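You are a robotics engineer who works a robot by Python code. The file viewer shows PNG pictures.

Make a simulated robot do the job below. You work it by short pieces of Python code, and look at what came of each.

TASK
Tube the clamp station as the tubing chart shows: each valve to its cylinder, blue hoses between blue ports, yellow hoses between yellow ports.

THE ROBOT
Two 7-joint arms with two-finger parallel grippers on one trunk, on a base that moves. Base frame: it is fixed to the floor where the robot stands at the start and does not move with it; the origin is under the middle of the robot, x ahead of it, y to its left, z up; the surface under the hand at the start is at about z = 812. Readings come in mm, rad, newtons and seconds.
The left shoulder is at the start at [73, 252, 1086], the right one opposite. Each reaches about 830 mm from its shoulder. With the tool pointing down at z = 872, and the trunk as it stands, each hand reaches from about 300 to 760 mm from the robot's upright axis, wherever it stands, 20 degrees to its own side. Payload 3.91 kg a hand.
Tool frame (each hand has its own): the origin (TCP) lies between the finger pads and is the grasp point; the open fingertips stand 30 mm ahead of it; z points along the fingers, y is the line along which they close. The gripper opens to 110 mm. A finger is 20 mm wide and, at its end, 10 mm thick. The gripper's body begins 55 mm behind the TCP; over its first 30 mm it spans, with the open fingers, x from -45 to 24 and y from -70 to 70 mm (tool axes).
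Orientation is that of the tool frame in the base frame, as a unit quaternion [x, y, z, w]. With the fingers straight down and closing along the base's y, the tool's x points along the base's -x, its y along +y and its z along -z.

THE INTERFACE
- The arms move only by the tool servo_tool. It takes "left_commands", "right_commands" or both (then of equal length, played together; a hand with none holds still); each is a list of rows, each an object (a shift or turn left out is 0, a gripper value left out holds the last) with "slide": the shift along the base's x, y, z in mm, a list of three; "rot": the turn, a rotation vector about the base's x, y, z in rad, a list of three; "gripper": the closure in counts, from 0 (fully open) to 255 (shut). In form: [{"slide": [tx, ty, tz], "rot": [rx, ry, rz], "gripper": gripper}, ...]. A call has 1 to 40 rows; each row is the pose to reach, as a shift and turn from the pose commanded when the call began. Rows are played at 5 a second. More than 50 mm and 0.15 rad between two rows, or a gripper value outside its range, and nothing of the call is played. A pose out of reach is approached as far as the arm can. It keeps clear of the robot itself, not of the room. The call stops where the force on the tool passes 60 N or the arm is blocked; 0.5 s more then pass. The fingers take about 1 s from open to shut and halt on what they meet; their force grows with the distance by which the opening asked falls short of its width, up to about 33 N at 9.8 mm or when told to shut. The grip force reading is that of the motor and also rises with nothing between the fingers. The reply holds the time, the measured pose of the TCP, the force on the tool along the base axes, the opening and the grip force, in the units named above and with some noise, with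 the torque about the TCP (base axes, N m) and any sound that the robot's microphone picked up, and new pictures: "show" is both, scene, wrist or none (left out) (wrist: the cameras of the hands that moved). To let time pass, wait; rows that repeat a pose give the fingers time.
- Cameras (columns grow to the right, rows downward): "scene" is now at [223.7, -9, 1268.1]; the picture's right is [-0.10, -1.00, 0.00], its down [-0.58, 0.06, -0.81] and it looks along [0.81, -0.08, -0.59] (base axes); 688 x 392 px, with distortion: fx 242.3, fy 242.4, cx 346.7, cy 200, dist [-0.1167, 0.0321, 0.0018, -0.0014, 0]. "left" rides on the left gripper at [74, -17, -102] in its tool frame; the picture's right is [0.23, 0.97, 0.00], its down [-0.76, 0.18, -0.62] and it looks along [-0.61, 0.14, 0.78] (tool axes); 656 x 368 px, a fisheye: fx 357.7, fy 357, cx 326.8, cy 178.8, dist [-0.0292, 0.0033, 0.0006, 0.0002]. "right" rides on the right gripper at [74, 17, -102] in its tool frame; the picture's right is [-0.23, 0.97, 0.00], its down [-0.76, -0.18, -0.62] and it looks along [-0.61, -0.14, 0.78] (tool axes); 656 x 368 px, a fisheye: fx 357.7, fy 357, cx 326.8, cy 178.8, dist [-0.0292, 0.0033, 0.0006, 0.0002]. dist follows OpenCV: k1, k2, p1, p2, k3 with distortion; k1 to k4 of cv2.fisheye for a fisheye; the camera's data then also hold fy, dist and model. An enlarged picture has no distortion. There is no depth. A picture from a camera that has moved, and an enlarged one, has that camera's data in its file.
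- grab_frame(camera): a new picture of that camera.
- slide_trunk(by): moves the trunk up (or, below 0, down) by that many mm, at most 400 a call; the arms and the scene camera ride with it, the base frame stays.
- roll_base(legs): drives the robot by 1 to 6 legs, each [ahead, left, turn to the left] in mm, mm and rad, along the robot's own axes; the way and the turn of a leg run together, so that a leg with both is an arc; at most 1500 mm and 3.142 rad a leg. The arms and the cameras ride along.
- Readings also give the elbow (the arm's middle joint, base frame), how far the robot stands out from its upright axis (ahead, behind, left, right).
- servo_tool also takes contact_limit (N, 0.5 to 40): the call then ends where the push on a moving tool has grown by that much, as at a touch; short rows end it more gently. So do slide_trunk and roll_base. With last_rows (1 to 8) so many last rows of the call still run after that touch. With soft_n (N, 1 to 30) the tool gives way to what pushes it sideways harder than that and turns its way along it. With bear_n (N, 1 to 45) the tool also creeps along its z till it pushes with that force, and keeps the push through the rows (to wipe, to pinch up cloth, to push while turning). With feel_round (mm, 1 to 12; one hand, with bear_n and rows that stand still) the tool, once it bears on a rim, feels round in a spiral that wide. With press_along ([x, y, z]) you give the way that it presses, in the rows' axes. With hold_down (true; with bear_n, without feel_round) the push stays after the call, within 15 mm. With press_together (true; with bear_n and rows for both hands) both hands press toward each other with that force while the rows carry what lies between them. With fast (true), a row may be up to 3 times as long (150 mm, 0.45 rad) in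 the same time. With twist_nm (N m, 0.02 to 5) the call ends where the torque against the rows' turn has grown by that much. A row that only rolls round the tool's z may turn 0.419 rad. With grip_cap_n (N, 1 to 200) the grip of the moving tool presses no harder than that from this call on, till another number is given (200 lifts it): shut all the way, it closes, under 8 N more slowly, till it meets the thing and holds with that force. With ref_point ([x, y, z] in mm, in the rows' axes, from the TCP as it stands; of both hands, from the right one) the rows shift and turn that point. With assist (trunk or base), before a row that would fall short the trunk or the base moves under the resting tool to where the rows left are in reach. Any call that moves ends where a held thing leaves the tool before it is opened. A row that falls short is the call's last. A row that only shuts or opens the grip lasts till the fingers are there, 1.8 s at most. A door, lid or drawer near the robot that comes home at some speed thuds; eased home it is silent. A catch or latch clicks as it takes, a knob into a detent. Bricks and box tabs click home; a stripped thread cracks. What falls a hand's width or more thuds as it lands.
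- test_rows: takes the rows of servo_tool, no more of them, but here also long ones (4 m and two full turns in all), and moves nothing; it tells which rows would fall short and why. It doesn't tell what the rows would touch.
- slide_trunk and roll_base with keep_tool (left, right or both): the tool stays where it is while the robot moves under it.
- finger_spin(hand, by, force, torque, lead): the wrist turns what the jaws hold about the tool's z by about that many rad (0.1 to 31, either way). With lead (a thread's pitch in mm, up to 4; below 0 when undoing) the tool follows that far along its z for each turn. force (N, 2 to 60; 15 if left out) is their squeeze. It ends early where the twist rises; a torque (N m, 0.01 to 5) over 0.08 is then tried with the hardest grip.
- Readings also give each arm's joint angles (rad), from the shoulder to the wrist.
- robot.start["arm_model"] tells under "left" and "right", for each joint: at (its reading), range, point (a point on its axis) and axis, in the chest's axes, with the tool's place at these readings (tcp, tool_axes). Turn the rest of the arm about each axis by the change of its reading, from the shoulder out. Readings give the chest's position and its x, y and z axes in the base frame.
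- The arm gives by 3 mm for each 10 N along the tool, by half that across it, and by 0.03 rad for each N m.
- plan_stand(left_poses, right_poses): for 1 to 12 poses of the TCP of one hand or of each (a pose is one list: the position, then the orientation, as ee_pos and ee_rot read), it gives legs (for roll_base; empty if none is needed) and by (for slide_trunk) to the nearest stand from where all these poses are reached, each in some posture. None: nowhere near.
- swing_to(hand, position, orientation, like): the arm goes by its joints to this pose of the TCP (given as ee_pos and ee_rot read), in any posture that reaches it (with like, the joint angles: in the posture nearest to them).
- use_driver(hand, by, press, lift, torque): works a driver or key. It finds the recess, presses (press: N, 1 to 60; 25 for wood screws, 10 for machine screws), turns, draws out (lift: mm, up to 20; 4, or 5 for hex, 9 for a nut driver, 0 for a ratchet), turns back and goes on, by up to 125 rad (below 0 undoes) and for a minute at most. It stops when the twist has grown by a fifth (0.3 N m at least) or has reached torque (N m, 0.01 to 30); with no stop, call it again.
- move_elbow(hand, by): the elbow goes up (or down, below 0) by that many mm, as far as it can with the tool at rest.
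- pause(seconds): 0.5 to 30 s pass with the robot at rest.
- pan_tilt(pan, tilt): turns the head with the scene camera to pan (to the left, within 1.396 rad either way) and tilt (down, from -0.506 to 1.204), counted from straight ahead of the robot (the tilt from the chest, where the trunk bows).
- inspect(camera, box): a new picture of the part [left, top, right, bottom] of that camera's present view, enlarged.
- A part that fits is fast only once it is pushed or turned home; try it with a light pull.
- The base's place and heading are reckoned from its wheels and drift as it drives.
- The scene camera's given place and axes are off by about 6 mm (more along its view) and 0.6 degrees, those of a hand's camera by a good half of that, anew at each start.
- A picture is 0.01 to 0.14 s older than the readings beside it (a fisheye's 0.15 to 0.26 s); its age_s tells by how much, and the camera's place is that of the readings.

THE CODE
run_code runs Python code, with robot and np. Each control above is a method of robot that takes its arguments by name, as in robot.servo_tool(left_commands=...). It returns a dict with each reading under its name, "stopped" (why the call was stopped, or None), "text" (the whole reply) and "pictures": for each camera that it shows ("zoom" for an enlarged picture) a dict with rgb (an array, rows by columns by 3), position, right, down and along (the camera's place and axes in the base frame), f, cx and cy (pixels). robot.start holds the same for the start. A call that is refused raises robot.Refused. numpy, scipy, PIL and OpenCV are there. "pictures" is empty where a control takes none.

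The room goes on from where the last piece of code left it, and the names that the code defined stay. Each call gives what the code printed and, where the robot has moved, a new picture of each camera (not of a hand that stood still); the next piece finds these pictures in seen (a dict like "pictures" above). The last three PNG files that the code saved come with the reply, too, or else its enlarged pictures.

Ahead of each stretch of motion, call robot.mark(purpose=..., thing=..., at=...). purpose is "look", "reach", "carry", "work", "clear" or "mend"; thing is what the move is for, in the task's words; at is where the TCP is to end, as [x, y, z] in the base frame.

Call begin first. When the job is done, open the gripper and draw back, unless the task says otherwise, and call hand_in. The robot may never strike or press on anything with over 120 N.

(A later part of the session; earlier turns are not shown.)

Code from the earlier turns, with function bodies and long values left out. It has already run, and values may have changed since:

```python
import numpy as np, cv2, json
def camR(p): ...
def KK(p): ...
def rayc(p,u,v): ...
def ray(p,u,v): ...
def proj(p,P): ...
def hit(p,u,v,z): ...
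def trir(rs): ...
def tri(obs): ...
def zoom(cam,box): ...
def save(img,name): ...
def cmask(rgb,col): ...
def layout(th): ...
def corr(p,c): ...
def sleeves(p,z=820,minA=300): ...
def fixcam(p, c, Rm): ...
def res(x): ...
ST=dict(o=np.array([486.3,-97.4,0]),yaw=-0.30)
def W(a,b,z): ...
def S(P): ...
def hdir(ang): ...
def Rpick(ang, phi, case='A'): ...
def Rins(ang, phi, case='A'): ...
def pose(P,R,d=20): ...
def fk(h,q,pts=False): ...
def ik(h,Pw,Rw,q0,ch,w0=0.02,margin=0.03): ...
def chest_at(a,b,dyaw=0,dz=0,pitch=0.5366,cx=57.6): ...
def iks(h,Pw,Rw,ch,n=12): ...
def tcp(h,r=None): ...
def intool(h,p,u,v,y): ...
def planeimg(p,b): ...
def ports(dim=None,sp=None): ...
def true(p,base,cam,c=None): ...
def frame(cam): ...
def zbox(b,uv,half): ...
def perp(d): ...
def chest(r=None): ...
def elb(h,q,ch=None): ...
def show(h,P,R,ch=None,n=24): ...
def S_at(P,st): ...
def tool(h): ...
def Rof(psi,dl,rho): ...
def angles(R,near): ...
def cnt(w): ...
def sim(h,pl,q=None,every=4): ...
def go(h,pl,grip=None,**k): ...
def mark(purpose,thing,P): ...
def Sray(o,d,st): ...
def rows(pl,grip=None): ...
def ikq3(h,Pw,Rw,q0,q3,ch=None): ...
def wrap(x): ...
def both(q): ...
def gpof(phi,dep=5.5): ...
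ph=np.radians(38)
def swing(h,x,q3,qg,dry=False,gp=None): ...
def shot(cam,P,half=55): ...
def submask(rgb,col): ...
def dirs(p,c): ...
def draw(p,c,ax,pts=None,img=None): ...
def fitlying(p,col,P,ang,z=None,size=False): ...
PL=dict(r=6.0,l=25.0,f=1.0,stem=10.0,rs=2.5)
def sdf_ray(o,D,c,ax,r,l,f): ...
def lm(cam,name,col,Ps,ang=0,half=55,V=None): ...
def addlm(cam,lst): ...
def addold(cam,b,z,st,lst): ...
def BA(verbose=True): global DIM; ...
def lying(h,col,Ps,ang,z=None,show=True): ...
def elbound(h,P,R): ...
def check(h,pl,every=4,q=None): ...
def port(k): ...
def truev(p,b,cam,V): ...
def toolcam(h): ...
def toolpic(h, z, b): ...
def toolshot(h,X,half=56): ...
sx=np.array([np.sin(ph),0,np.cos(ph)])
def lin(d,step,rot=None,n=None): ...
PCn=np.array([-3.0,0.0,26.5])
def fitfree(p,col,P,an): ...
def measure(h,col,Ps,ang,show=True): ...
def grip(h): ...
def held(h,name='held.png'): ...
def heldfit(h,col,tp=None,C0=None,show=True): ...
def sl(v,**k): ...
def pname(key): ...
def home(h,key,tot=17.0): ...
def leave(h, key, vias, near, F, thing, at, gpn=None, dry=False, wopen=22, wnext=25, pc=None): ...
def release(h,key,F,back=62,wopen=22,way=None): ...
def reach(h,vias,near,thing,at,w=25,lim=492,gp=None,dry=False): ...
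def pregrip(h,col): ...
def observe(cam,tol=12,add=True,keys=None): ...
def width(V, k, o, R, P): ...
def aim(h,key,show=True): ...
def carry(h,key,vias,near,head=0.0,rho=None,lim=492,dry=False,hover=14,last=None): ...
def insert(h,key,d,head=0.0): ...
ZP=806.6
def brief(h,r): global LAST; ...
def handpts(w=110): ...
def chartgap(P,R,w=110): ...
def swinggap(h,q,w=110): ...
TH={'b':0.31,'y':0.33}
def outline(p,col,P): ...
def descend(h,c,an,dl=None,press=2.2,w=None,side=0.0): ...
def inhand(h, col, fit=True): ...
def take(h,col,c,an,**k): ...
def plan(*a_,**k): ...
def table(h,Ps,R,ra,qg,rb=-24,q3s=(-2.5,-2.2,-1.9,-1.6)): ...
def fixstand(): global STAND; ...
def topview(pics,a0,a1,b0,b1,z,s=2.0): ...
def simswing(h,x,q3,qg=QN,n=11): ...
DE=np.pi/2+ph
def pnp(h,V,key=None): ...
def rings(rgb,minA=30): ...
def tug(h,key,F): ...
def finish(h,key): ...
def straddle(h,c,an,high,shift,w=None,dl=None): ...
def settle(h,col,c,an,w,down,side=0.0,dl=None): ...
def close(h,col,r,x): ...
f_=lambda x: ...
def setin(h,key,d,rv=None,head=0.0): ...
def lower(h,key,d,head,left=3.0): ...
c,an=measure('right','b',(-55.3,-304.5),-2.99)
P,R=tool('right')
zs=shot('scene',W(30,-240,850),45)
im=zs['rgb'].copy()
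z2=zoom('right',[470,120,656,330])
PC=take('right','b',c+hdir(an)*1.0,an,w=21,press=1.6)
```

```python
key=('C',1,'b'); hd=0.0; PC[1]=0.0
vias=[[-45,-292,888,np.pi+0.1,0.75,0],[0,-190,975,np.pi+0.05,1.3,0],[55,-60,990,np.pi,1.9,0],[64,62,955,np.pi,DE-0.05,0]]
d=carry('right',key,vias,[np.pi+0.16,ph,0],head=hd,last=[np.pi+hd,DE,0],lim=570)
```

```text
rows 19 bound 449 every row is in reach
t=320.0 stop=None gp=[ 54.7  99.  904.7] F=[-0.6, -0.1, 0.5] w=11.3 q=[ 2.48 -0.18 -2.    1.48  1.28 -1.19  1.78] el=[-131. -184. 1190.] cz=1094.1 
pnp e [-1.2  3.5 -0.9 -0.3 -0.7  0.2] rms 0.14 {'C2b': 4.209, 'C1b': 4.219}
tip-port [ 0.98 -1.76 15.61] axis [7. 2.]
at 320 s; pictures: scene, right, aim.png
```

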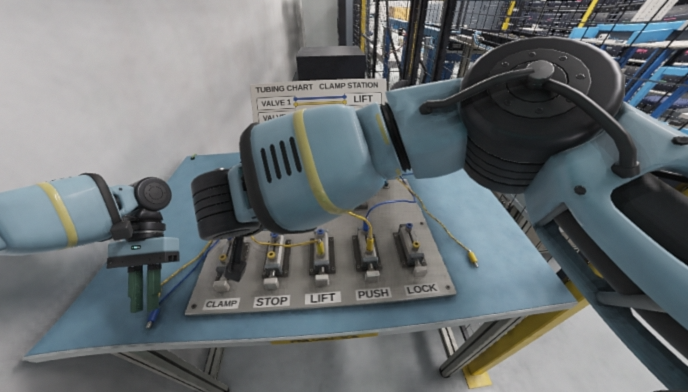

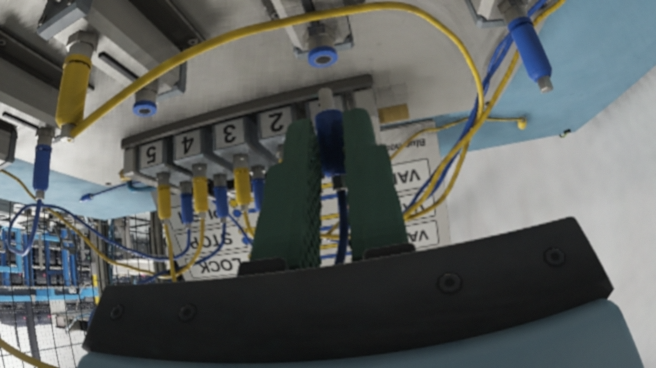

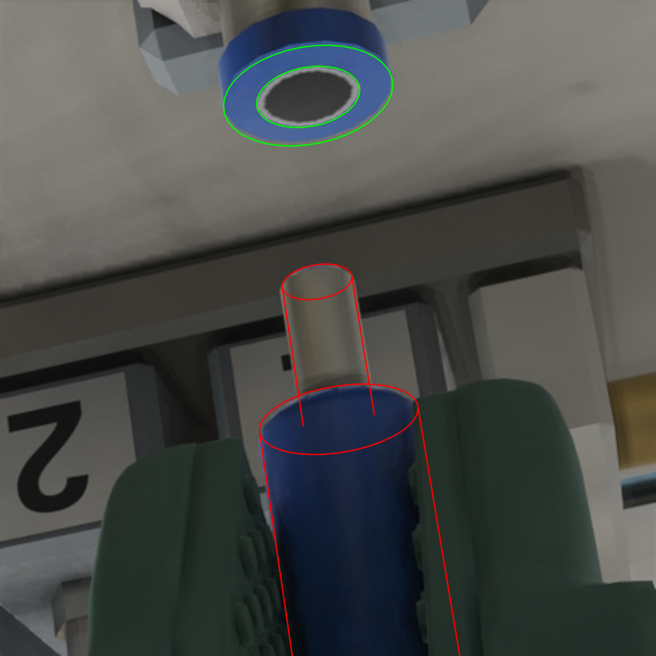

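```python
PC[1]=-0.1; d,_=aim('right',key)
d=lower('right',key,d,hd)
F=insert('right',key,d,head=hd)
```

```text
pnp e [-1.2  3.5 -0.9 -0.3 -0.7  0.2] rms 0.14 {'C2b': 4.206, 'C1b': 4.219}
tip-port [ 0.98 -1.86 15.62] axis [7. 2.]
t=320.8 stop=None gp=[ 53.2 100.5 892.7] F=[-1.1, 0.4, -0.5] w=11.3 q=[ 2.4  -0.17 -1.96  1.48  1.22 -1.23  1.79] el=[-126. -186. 1170.] cz=1095.1 
pnp e [-0.5  3.9 -0.5 -1.2  0.2 -1. ] rms 0.3 {'C2b': 4.195, 'C1y': 4.197, 'C1b': 4.238}
tip-port [0.15 0.22 4.14] axis [6. 2.]
t=322.5 stop=None gp=[ 53.2 102.1 885.8] F=[-1.1, -0.5, 5.1] w=11.3 q=[ 2.39 -0.18 -1.97  1.48  1.2  -1.23  1.8 ] el=[-123. -186. 1166.] cz=1095.1 
pnp e [-2.3  3.5  0.3  0.2 -0.3  0.2] rms 0.18 {'C2b': 4.203, 'C1y': 4.201}
tip-port [ 0.5  -0.01 -3.81] axis [9. 2.]
t=324.0 stop=None gp=[ 54.4 100.7 877.2] F=[-3.0, -2.9, 22.8] w=11.3 q=[ 2.37 -0.18 -1.98  1.48  1.16 -1.23  1.82] el=[-125. -184. 1160.] cz=1095.3 ['heard: snap']
pnp e [-1.2  3.2 -0.9  0.6 -0.6 -0.1] rms 0.53 {'C1y': 4.183, 'C0y': 4.214}
tip-port [  1.05  -0.08 -12.31] axis [27.  3.]
pushed: depth 12.3 F 22.8 snap True
t=324.9 stop=None gp=[ 54.5 100.9 878.3] F=[0.6, 0.8, -6.8] w=11.3 q=[ 2.37 -0.18 -1.97  1.47  1.18 -1.23  1.79] el=[-125. -184. 1157.] cz=1094.9 
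pnp e [-1.4  1.9 -0.5 -0.3 -1.6 -0.1] rms 0.6 {'C2b': 4.242, 'C1y': 4.194, 'C0y': 4.191}
tip-port [  0.68  -0.2  -12.48] axis [1. 0.]
pulled: depth 12.5 F [0.6, 0.8, -6.8]
at 325 s; pictures: scene, right, aim.png
```

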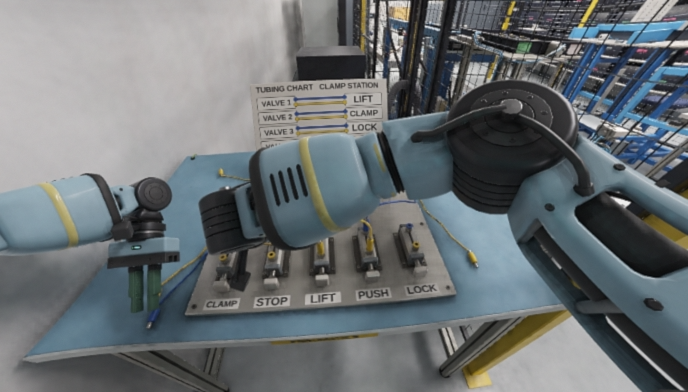

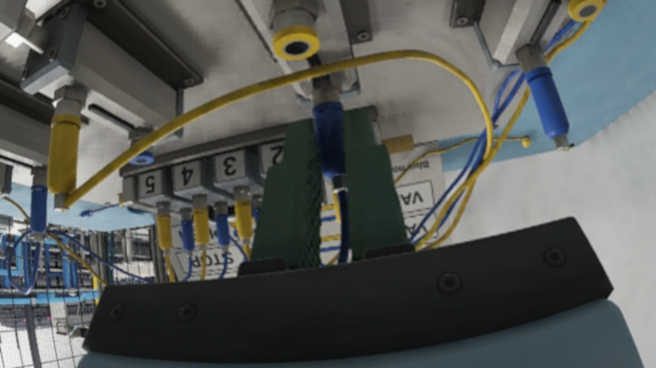

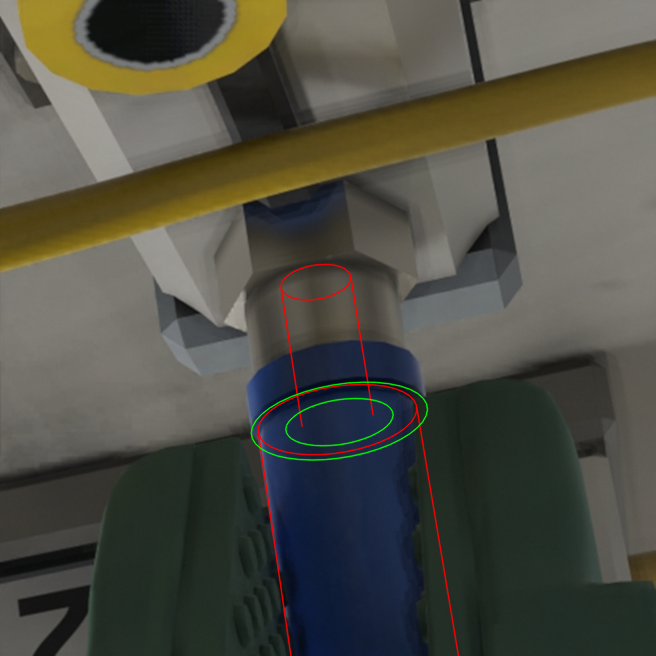

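```python
r=release('right',key,F)
zs=shot('scene',W(-7,-342,ZP),26); save(zs['rgb'],'z.png')
try:
    c3,an3,sz,e2,_=fitlying(zs,'y',W(-7,-342,ZP),ST['yaw']+3.12,size=True); print(S(c3),wrap(an3-ST['yaw']),sz,e2); save(draw(zs,c3,hdir(an3)),'z.png')
except Exception as e: print(e)
b2=frame('right'); save(cv2.resize(b2['rgb'],None,fx=2,fy=2,interpolation=cv2.INTER_CUBIC)[::-1,::-1],'right.png')
```

```text
t=326.7 stop=None gp=[ 14.  101.4 924.7] F=[-0.4, 0.2, 0.1] w=22.5 q=[ 2.46 -0.14 -1.87  1.61  1.24 -1.34  1.84] el=[-130. -195. 1188.] cz=1095.8 
[  -7.21 -344.04  806.6 ] 3.109552393816916 [ 6.14 25.75 -2.93] 0.08361953272711686
at 327 s; pictures: scene, right, z.png, right.png
```

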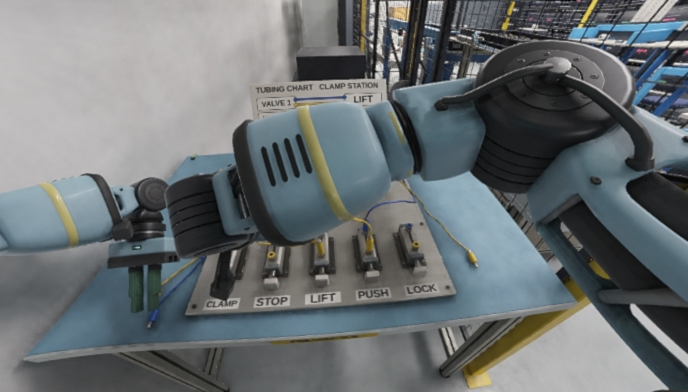

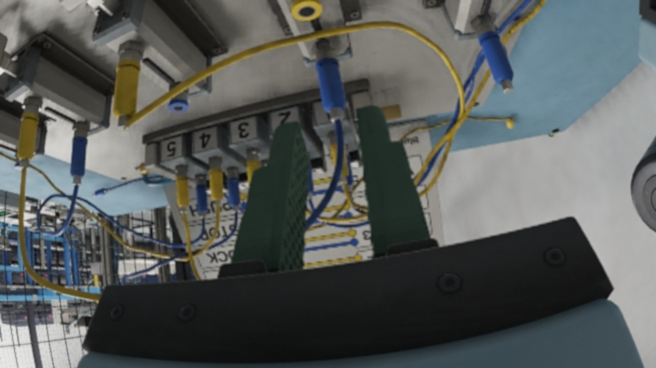

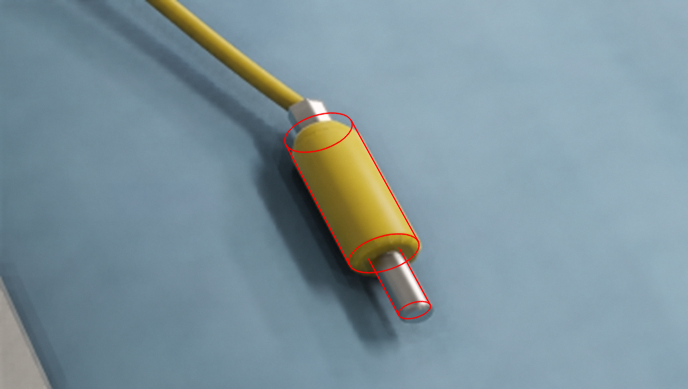

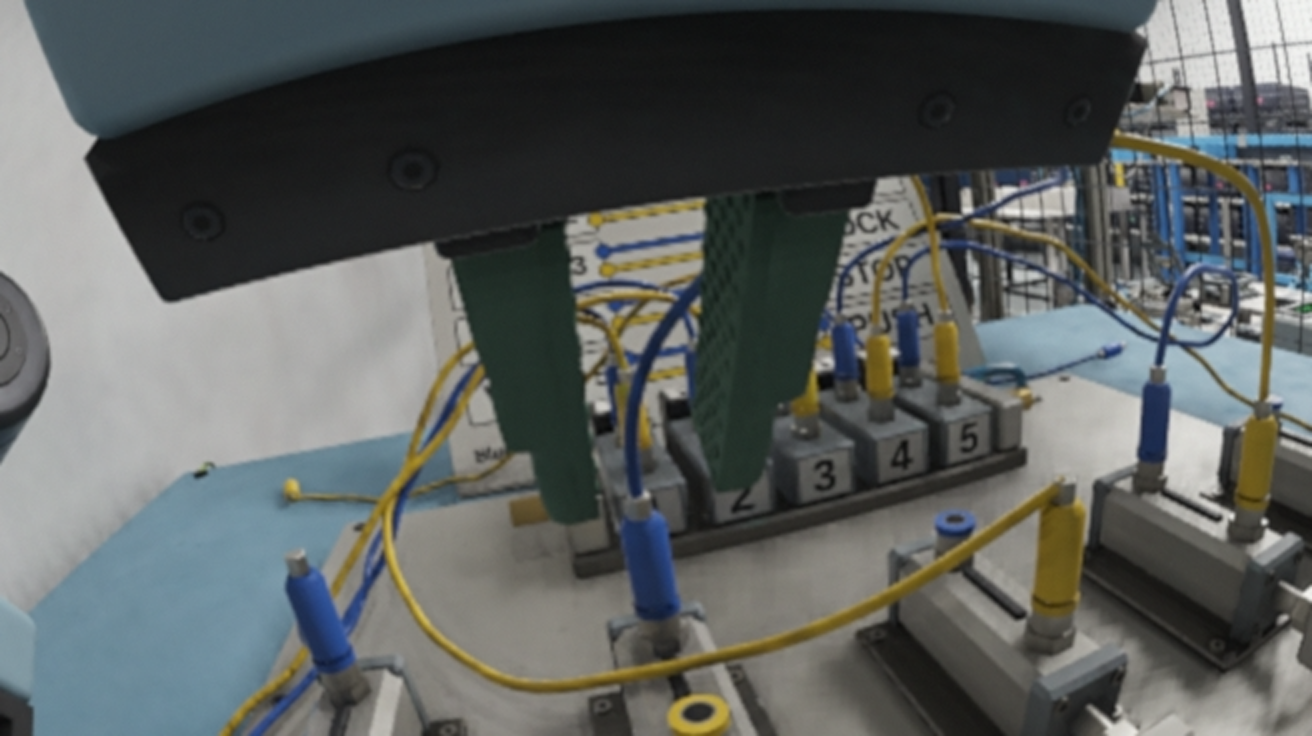

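```python
vias=[[-35,55,962,np.pi,2.15,0],[-70,-110,970,np.pi,1.7,0],[-48,-290,920,np.pi-0.02,1.0,0],[-7.5,-343,ZP+26,3.11,ph,0]]
r=reach('right',vias,[np.pi,DE,0],"yellow hose's loose plug (valve 4)",W(-7,-343,ZP+20),w=23,lim=570)
c3,an3=measure('right','y',(-7.2,-343.5),3.11)
b_=frame('scene'); z_=zoom('scene',[210,110,450,300]); save(z_['rgb'],'z1.png')
```

```text
rows 17 bound 492 every row is in reach
t=330.6 stop=None gp=[  -7.1 -344.3  833.9] F=[-0.3, 1.2, 0.0] w=22.5 q=[ 2.17  0.41 -2.34  0.77  2.39 -2.01  0.23] el=[-123. -383. 1085.] cz=1096.8 
plug [  -9.4  -343.46  808.13] ang 3.115 err 0.039 | on table [  -9.93 -343.59  806.6 ] [ 6.31 27.27  1.9 ]
at 331 s; pictures: scene, right, plug.png, z1.png
```

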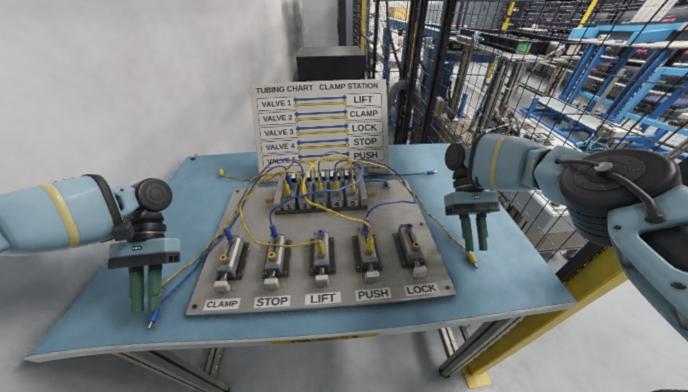

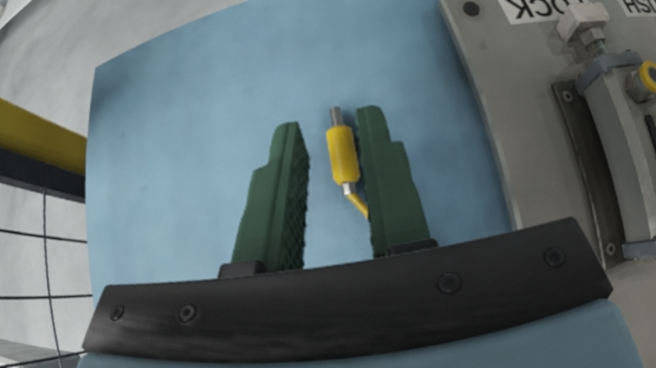

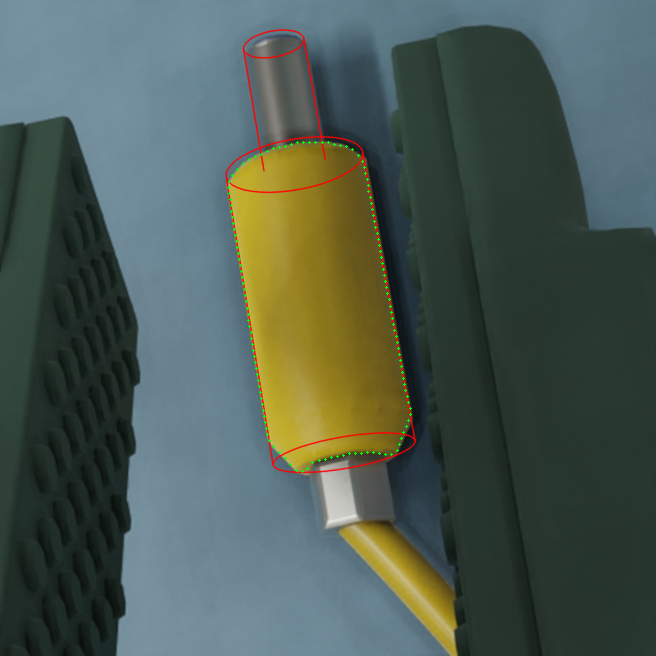

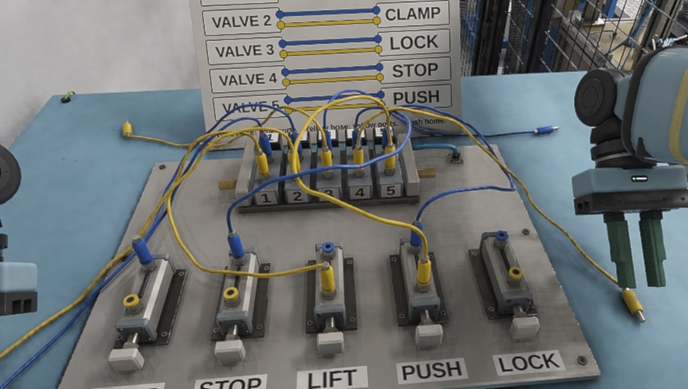

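```python
tz=true(z_,b_,'scene'); tb2=true(b2,b2,'right')
poly=np.array([(425,258),(423,235),(410,225),(370,222),(335,210),(305,195),(296,170),(303,135),(330,108),(355,99),(380,105),(392,125),(392,150)],float)
pp=np.concatenate([np.linspace(poly[i],poly[i+1],20) for i in range(len(poly)-1)])
def mid(r1,r2):
    (o1,d1),(o2,d2)=r1,r2; t=np.linalg.lstsq(np.c_[d1,-d2],o2-o1,rcond=None)[0]; A,B=o1+d1*t[0],o2+d2*t[1]; return (A+B)/2,np.linalg.norm(A-B)
for u,v in [(1265,400),(1268,250),(1245,185),(1190,150),(1115,140)]:
    r1=ray(tb2,(1311-u)/2,(735-v)/2); res=[mid(r1,ray(tz,*p)) for p in pp[:120]]; i=int(np.argmin([x[1] for x in res])); print((u,v),pp[i].round(),S(res[i][0]).round(),round(res[i][1],1))
for p in poly: print(p,[S(hit(tz,*p,z))[:2].round().tolist() for z in (940,970,1000,1030)])
print('R2')
for p in [(232,232),(229,210),(250,192),(290,178),(340,169),(385,160),(405,140),(409,120)]: print(p,[S(hit(tz,*p,z))[:2].round().tolist() for z in (920,950,980)])
```

```text
(1265, 400) [425. 258.] [   0. -100.  898.] 2.4
(1268, 250) [417. 230.] [ -6. -88. 948.] 0.1
(1245, 185) [389. 223.] [-15. -61. 968.] 0.1
(1190, 150) [359. 218.] [-14. -35. 977.] 0.3
(1115, 140) [335. 210.] [ -6. -15. 980.] 0.2
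[425. 258.] [[-33.0, -91.0], [-57.0, -86.0], [-82.0, -80.0], [-106.0, -74.0]]
[423. 235.] [[-5.0, -94.0], [-32.0, -88.0], [-59.0, -82.0], [-87.0, -76.0]]
[410. 225.] [[9.0, -84.0], [-20.0, -78.0], [-48.0, -73.0], [-77.0, -68.0]]
[370. 222.] [[16.0, -46.0], [-13.0, -44.0], [-42.0, -43.0], [-71.0, -41.0]]
[335. 210.] [[35.0, -13.0], [4.0, -14.0], [-26.0, -15.0], [-57.0, -17.0]]
[305. 195.] [[60.0, 18.0], [27.0, 13.0], [-6.0, 9.0], [-39.0, 5.0]]
[296. 170.] [[101.0, 29.0], [64.0, 23.0], [27.0, 18.0], [-10.0, 13.0]]
[303. 135.] [[166.0, 23.0], [123.0, 19.0], [80.0, 14.0], [38.0, 9.0]]
[330. 108.] [[223.0, -9.0], [175.0, -11.0], [127.0, -13.0], [79.0, -14.0]]
[355.  99.] [[242.0, -42.0], [193.0, -41.0], [143.0, -40.0], [93.0, -38.0]]
[380. 105.] [[225.0, -74.0], [176.0, -70.0], [128.0, -65.0], [80.0, -61.0]]
[392. 125.] [[178.0, -84.0], [134.0, -79.0], [90.0, -74.0], [46.0, -69.0]]
[392. 150.] [[128.0, -79.0], [88.0, -74.0], [49.0, -70.0], [10.0, -65.0]]
R2
(232, 232) [[34.0, 91.0], [5.0, 81.0], [-24.0, 71.0]]
(229, 210) [[66.0, 99.0], [34.0, 88.0], [2.0, 77.0]]
(250, 192) [[92.0, 81.0], [58.0, 71.0], [24.0, 62.0]]
(290, 178) [[112.0, 38.0], [76.0, 32.0], [41.0, 27.0]]
(340, 169) [[123.0, -18.0], [86.0, -19.0], [50.0, -20.0]]
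(385, 160) [[135.0, -72.0], [97.0, -68.0], [60.0, -64.0]]
(405, 140) [[173.0, -100.0], [132.0, -94.0], [91.0, -88.0]]
(409, 120) [[217.0, -111.0], [172.0, -104.0], [127.0, -97.0]]
at 331 s; pictures: none, as the robot has not moved
```

```python
TH['b']=0.34
c,an=measure('left','b',(-86.3,334),-3.094)
c=c+(ZP-c[2])*(c-true(frame('left'),frame('left'),'left')['position'])/(c-true(frame('left'),frame('left'),'left')['position'])[2]
print(S(c))
PC=take('left','b',c+hdir(an)*1.5,an,w=19.5,press=1.2)
print(PC)
```

```text
plug [-86.38 334.55 806.14] ang -3.095 err 0.041 | on table [-86.16 334.52 806.6 ] [ 6.23 26.86  1.37]
[-86.24 334.52 806.6 ]
descend [ -0.64   0.67 -27.26] rot [ 0.   -0.   -0.01]
t=332.0 stop=None gp=[-86.6 333.2 807.6] F=[0.8, 0.3, 1.0] w=19.7 q=[ 2.13  0.75 -2.09  1.27  2.18 -1.91  0.49] el=[-179.  441. 1076.] cz=1096.8 
in hand: along,side,yaw,r,l [ 0.11  0.51  0.01  6.2  26.67] err 0.049
t=332.6 stop=None gp=[-86.7 333.2 807.6] F=[0.2, 0.1, 0.2] w=11.6 q=[ 2.13  0.75 -2.09  1.27  2.18 -1.91  0.49] el=[-179.  441. 1076.] cz=1096.8 
[-2.93 -0.45 26.59]
at 333 s; pictures: scene, left, plug.png, held.png
```

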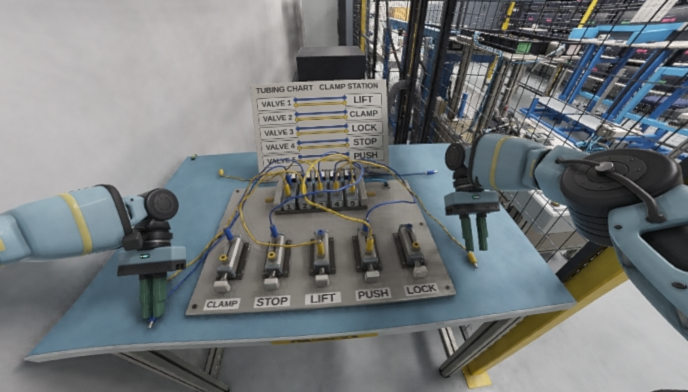

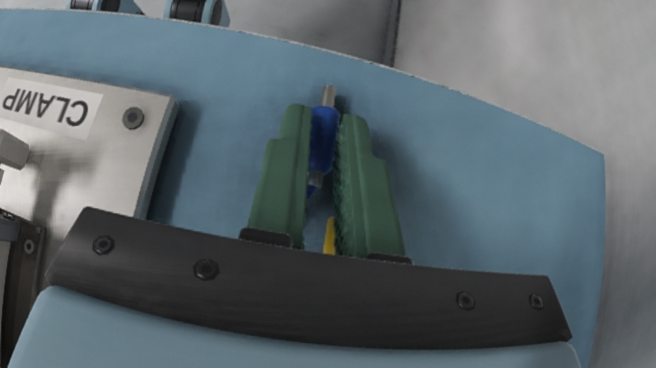

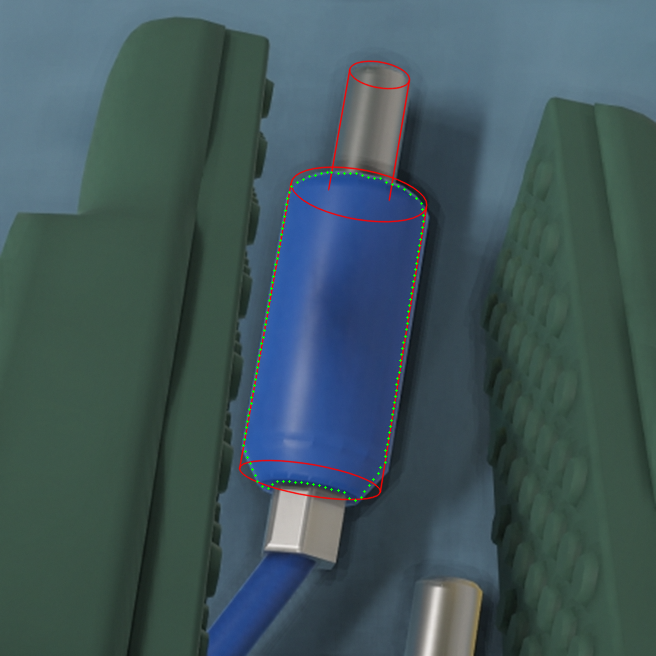

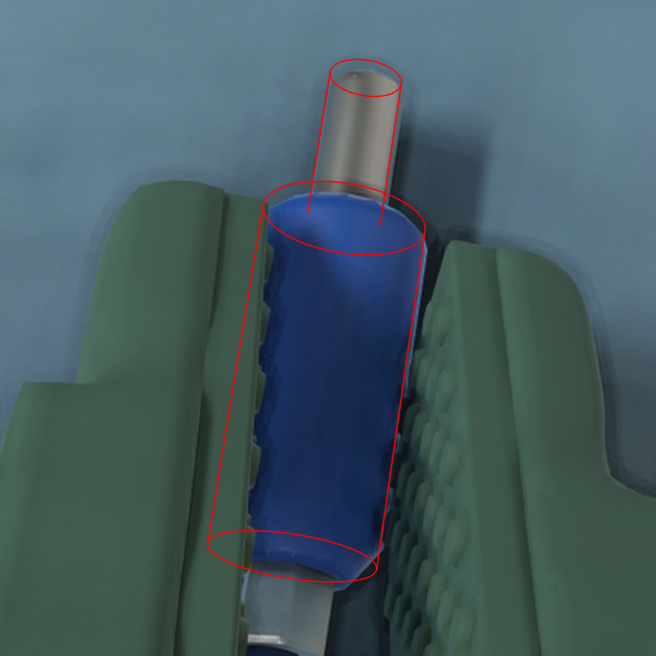

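```python
print(PL)
tp=toolshot('left',PCn+sx*4); c0,ce=outline(tp,'b',PCn); print(c0.shape)
im=tp['rgb'].copy()
for q in c0: cv2.circle(im,(int(q[0]),int(q[1])),1,(0,255,0),-1)
save(im,'o.png')
```

```text
{'r': 6.25, 'l': 27.0, 'f': 1.7, 'stem': 12.0, 'rs': 2.8}
(135, 2)
at 333 s; pictures: o.png
```

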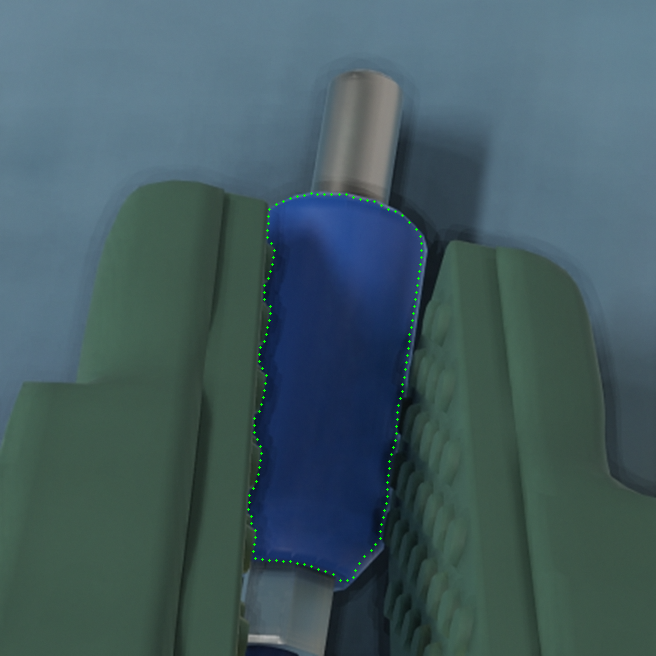

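```python
nx=np.array([-sx[2],0,sx[0]])   # away from the camera, across the stem
PC=PC-0.5*sx+0.3*nx
key=('C',2,'b'); hd=0.25
vias=[[-55,305,900,np.pi-0.05,0.75,0],[15,185,1000,np.pi,1.35,0],[-12,70,975,np.pi+0.15,1.95,0],[18,24,935,np.pi+hd,DE-0.02,0]]
d=carry('left',key,vias,[np.pi,ph,0],head=hd,last=[np.pi+hd,DE,0],lim=478,hover=16)
```

```text
rows 19 bound 465 every row is in reach
t=336.8 stop=None gp=[ 54.9   0.4 908.6] F=[0.7, 0.7, 0.4] w=11.6 q=[ 2.52  0.11 -2.04  1.79  1.24 -1.31  2.  ] el=[-128.  243. 1206.] cz=1096.2 
pnp e [ 2.7  1.9 -0.9 -0.1  0.5  1.2] rms 0.22 {'C2b': 4.2, 'C0y': 4.265, 'C1y': 4.192}
tip-port [ 0.1   2.62 17.85] axis [-1. -0.]
at 337 s; pictures: scene, left, aim.png
```

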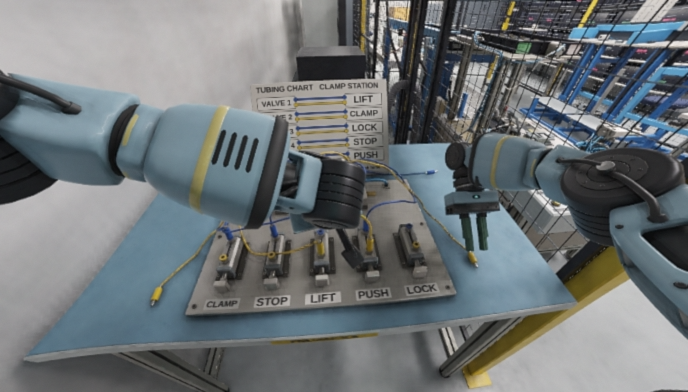

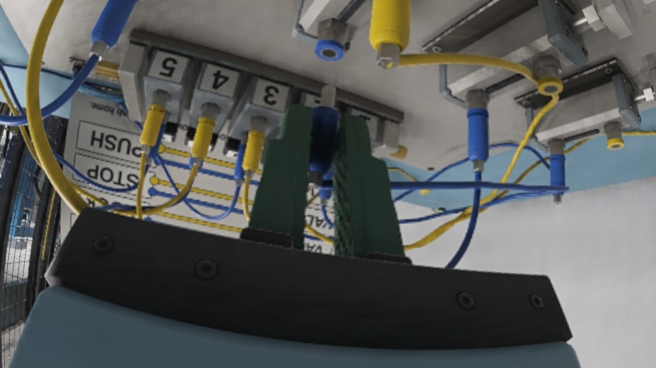

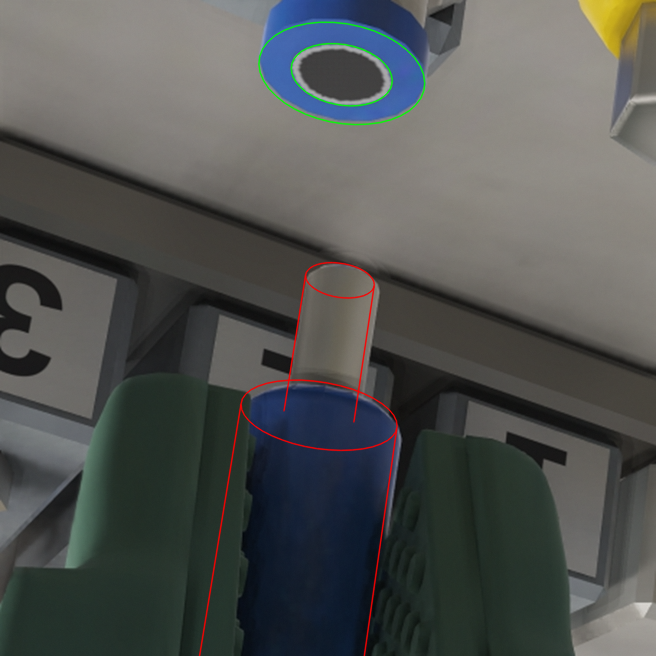

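```python
bL=frame('left'); zL=zoom('left',[440,100,640,260]); save(zL['rgb'][::-1,::-1],'zl.png')
bS=frame('scene'); zS=zoom('scene',[190,200,310,280]); save(zS['rgb'],'zs.png')
```

```text
at 337 s; pictures: zl.png, zs.png
```

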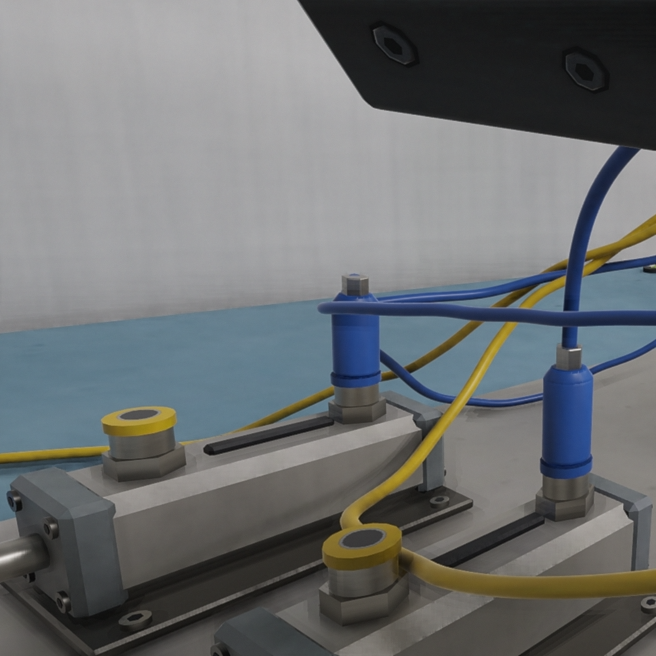

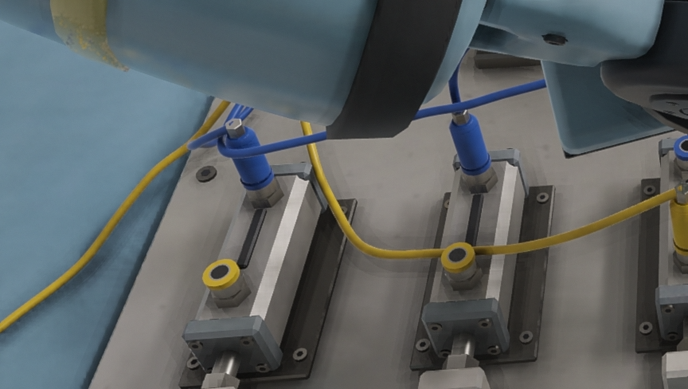

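```python
PCb=PC.copy()
pl=plan('left',[[28,32,948,np.pi+0.25,DE-0.05,0],[38,105,1025,np.pi+0.2,DE-0.2,0],[62,152,1088,np.pi+0.2,DE-0.3,0]],[np.pi+0.25,DE,0],gp=PC)
check('left',pl)
t=robot.test_rows(left_commands=rows(pl))['text']
if t.startswith('every'):
    mark('mend','blue hose of valve 1, caught round the CLAMP plug',pl[1][-1][0]); r=go('left',pl)
    bS=frame('scene'); zS=zoom('scene',[170,150,330,280]); save(zS['rgb'],'zs.png')
```

```text
0 [ 51.   4. 914.] [ 2.53  0.12 -2.03  1.81  1.25 -1.32  2.  ] 0.0 el [-128.  248. 1209.] bound 285
4 [  35.   90. 1008.] [ 2.69  0.46 -1.91  1.91  1.54 -1.36  1.62] 0.0 el [-173.  355. 1248.] bound 375
8 [  62.  152. 1088.] [ 2.74  0.56 -1.83  1.66  1.76 -1.51  1.24] 0.0 el [-195.  386. 1256.] bound 399
9 [  62.  152. 1088.] [ 2.74  0.56 -1.83  1.66  1.76 -1.51  1.24] 0.0 el [-195.  386. 1256.] bound 399
10 every row is in reach
t=339.2 stop=None gp=[  60.4  153.2 1088.1] F=[0.5, 0.2, -0.6] w=11.6 q=[ 2.69  0.58 -1.75  1.66  1.71 -1.56  1.24] el=[-192.  394. 1244.] cz=1096.4
at 339 s; pictures: scene, left, zs.png
```

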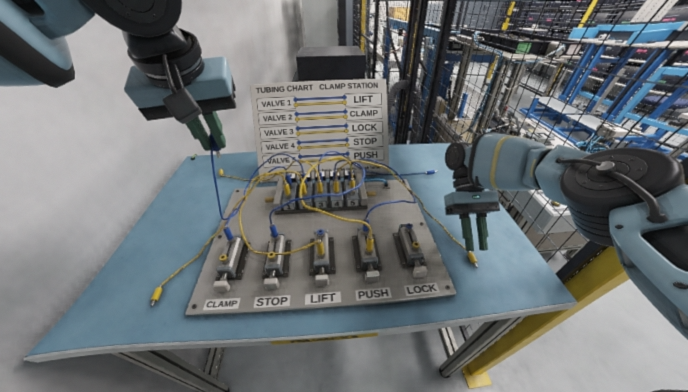

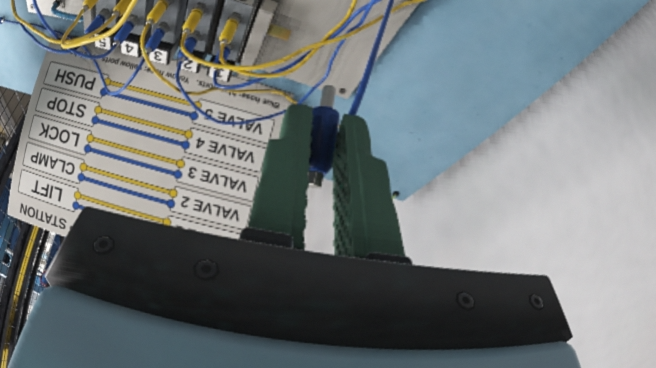

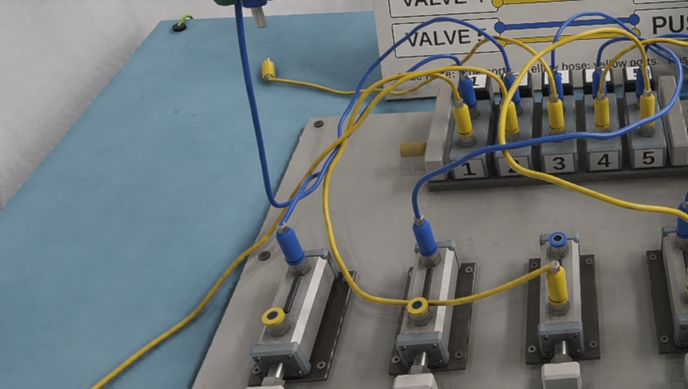

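```python
T=port(key); end=[T[0]+0.9*np.cos(hd)-0.1,T[1]+0.9*np.sin(hd)-2.2,T[2]+25.5+12,np.pi+hd,DE,0]
pl=plan('left',[[88,85,1085,np.pi+0.22,DE-0.2,0],[30,42,1035,np.pi+hd,DE-0.08,0],[6,22,975,np.pi+hd,DE,0],[24,12,934,np.pi+hd,DE,0],end],[np.pi+0.2,DE-0.3,0],gp=PC)
t=robot.test_rows(left_commands=rows(pl))['text']; print(len(pl[1]),t)
if t.startswith('every'):
    mark('carry','blue hose to '+pname(key),pl[1][-1][0]-[0,0,12]); r=go('left',pl); d,_=aim('left',key)
    bS=frame('scene'); zS=zoom('scene',[190,190,330,280]); save(zS['rgb'],'zs.png')
```

```text
11 every row is in reach
t=341.8 stop=None gp=[ 53.   -1.1 903.4] F=[0.0, -0.6, -0.1] w=11.6 q=[ 2.45  0.13 -1.97  1.79  1.18 -1.38  1.98] el=[-122.  249. 1186.] cz=1095.2 
pnp e [ 1.8  1.9 -0.4 -0.  -0.4  1.3] rms 0.36 {'C2b': 4.196, 'C0y': 4.215, 'C1y': 4.178}
tip-port [-0.95  0.49 12.86] axis [-1. -1.]
at 342 s; pictures: scene, left, aim.png, zs.png
```

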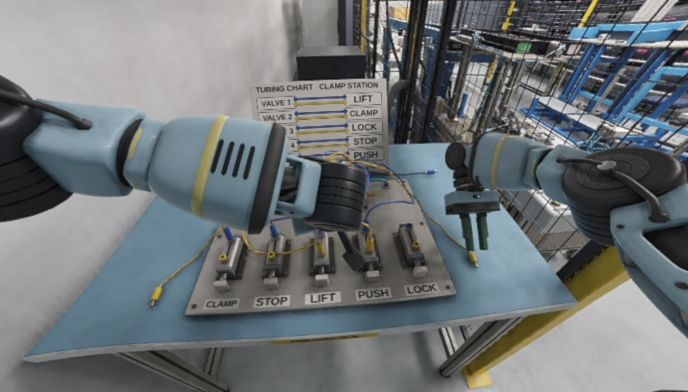

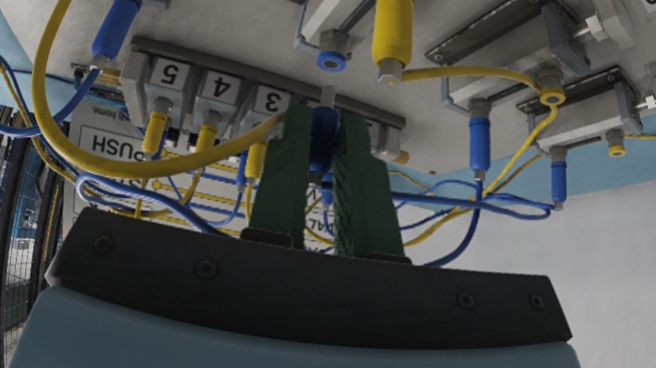

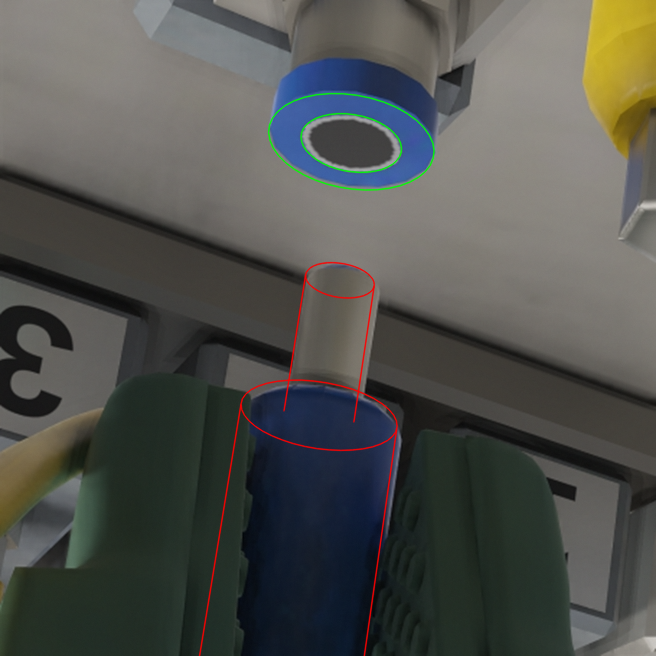

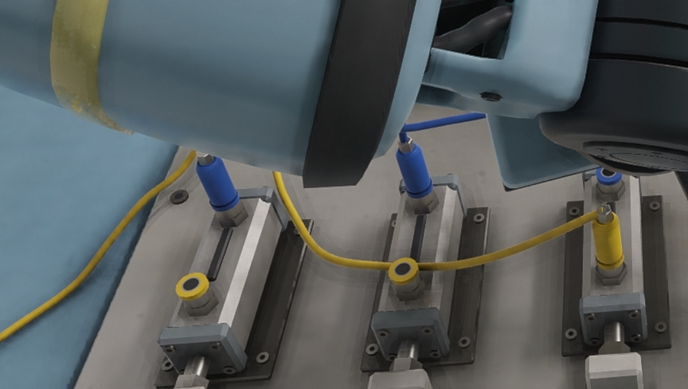

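```python
PC[1]+=0.15; d,_=aim('left',key)
d=lower('left',key,d,hd)
F=insert('left',key,d,head=hd)
```

```text
pnp e [ 1.8  1.9 -0.4  0.  -0.4  1.3] rms 0.38 {'C2b': 4.194, 'C0y': 4.207, 'C1y': 4.17}
tip-port [-1.    0.63 12.87] axis [-1. -1.]
t=343.2 stop=None gp=[ 56.3  -2.6 892.9] F=[-0.7, 0.3, 0.3] w=11.6 q=[ 2.43  0.13 -1.98  1.77  1.16 -1.37  1.99] el=[-116.  247. 1178.] cz=1095.2 
pnp e [ 2.   4.4 -1.2 -0.5 -0.1  1.1] rms 0.13 {'C2b': 4.21, 'C0y': 4.253, 'C1y': 4.182}
tip-port [ 1.99 -0.47  4.83] axis [ 1. -0.]
t=344.9 stop=None gp=[ 55.2  -1.9 886.3] F=[0.8, 1.8, 5.3] w=11.6 q=[ 2.43  0.12 -2.    1.78  1.16 -1.36  2.  ] el=[-119.  244. 1178.] cz=1093.4 
pnp e [ 1.8  2.5 -1.  -0.3 -0.3  0.8] rms 0.22 {'C0y': 4.188, 'C1y': 4.198}
tip-port [ 0.86 -0.35 -3.67] axis [ 5. -1.]
t=346.4 stop=None gp=[ 54.7  -0.4 876.3] F=[0.2, 2.8, 22.6] w=11.6 q=[ 2.41  0.11 -2.02  1.78  1.12 -1.36  2.03] el=[-115.  246. 1168.] cz=1094.0 ['heard: snap']
pnp e [ 0.9  3.5 -0.6 -0.4 -0.1  0.3] rms 0.07 {'C1y': 4.228}
tip-port [  1.73   0.74 -12.62] axis [23.  1.]
pushed: depth 12.6 F 22.6 snap True
t=347.3 stop=None gp=[ 56.4  -0.3 878.7] F=[-1.5, -0.6, -7.6] w=11.6 q=[ 2.41  0.12 -2.    1.77  1.15 -1.35  2.  ] el=[-115.  247. 1170.] cz=1093.8 
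pnp e [ 1.4  0.7 -1.2  0.2  0.2 -0.2] rms 0.05 {'C1y': 4.214}
tip-port [  1.39   0.37 -12.94] axis [-10.  -3.]
pulled: depth 12.9 F [-1.5, -0.6, -7.6]
at 347 s; pictures: scene, left, aim.png
```

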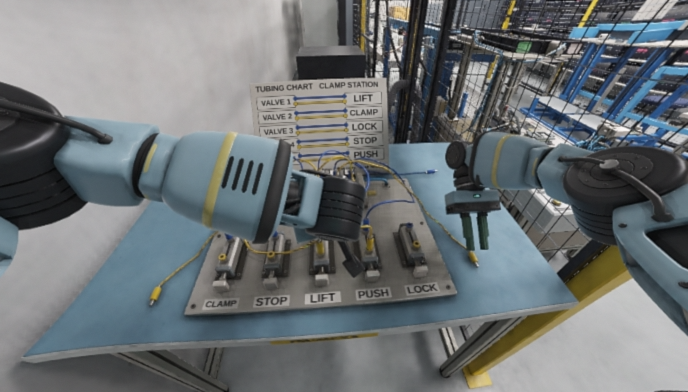

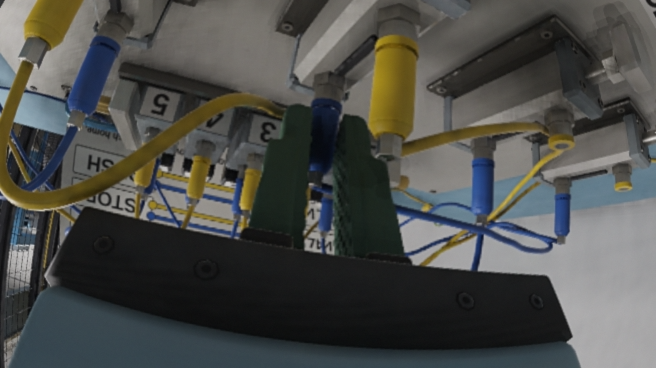

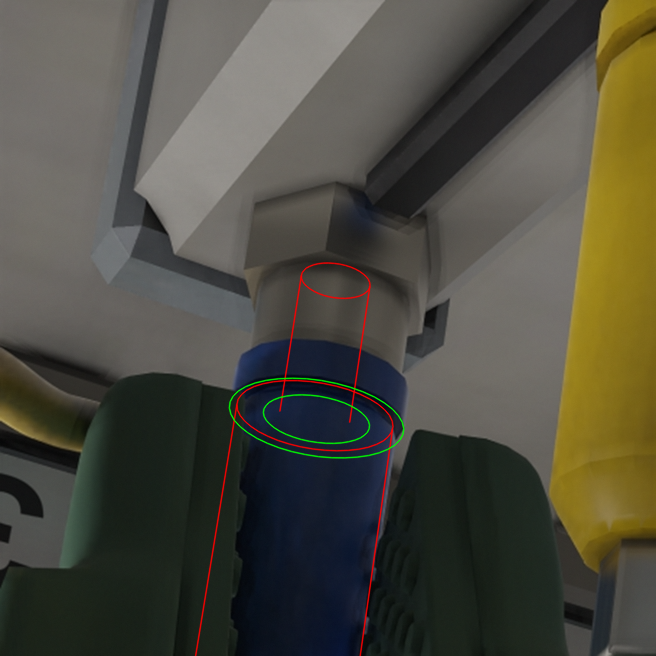

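```python
zs=shot('scene',W(-42.5,349.4,ZP),26)
c2,an2,sz,e2,_=fitlying(zs,'y',W(-42.5,349.4,ZP),ST['yaw']+3.17,size=True); print(S(c2),wrap(an2-ST['yaw']),sz,e2); save(draw(zs,c2,hdir(an2)),'z.png')
r=release('left',key,F)
b2=frame('left'); save(cv2.resize(b2['rgb'],None,fx=2,fy=2,interpolation=cv2.INTER_CUBIC)[::-1,::-1],'left.png')
```

```text
[-41.62 350.85 806.6 ] -3.093763949516198 [ 6.19 26.29 -0.87] 0.0734114914700843
t=349.1 stop=None gp=[ 18.7 -11.6 924.6] F=[-1.0, 0.0, 0.2] w=22.1 q=[ 2.5   0.12 -1.92  1.88  1.24 -1.44  2.04] el=[-123.  247. 1203.] cz=1093.9
at 349 s; pictures: scene, left, z.png, left.png
```

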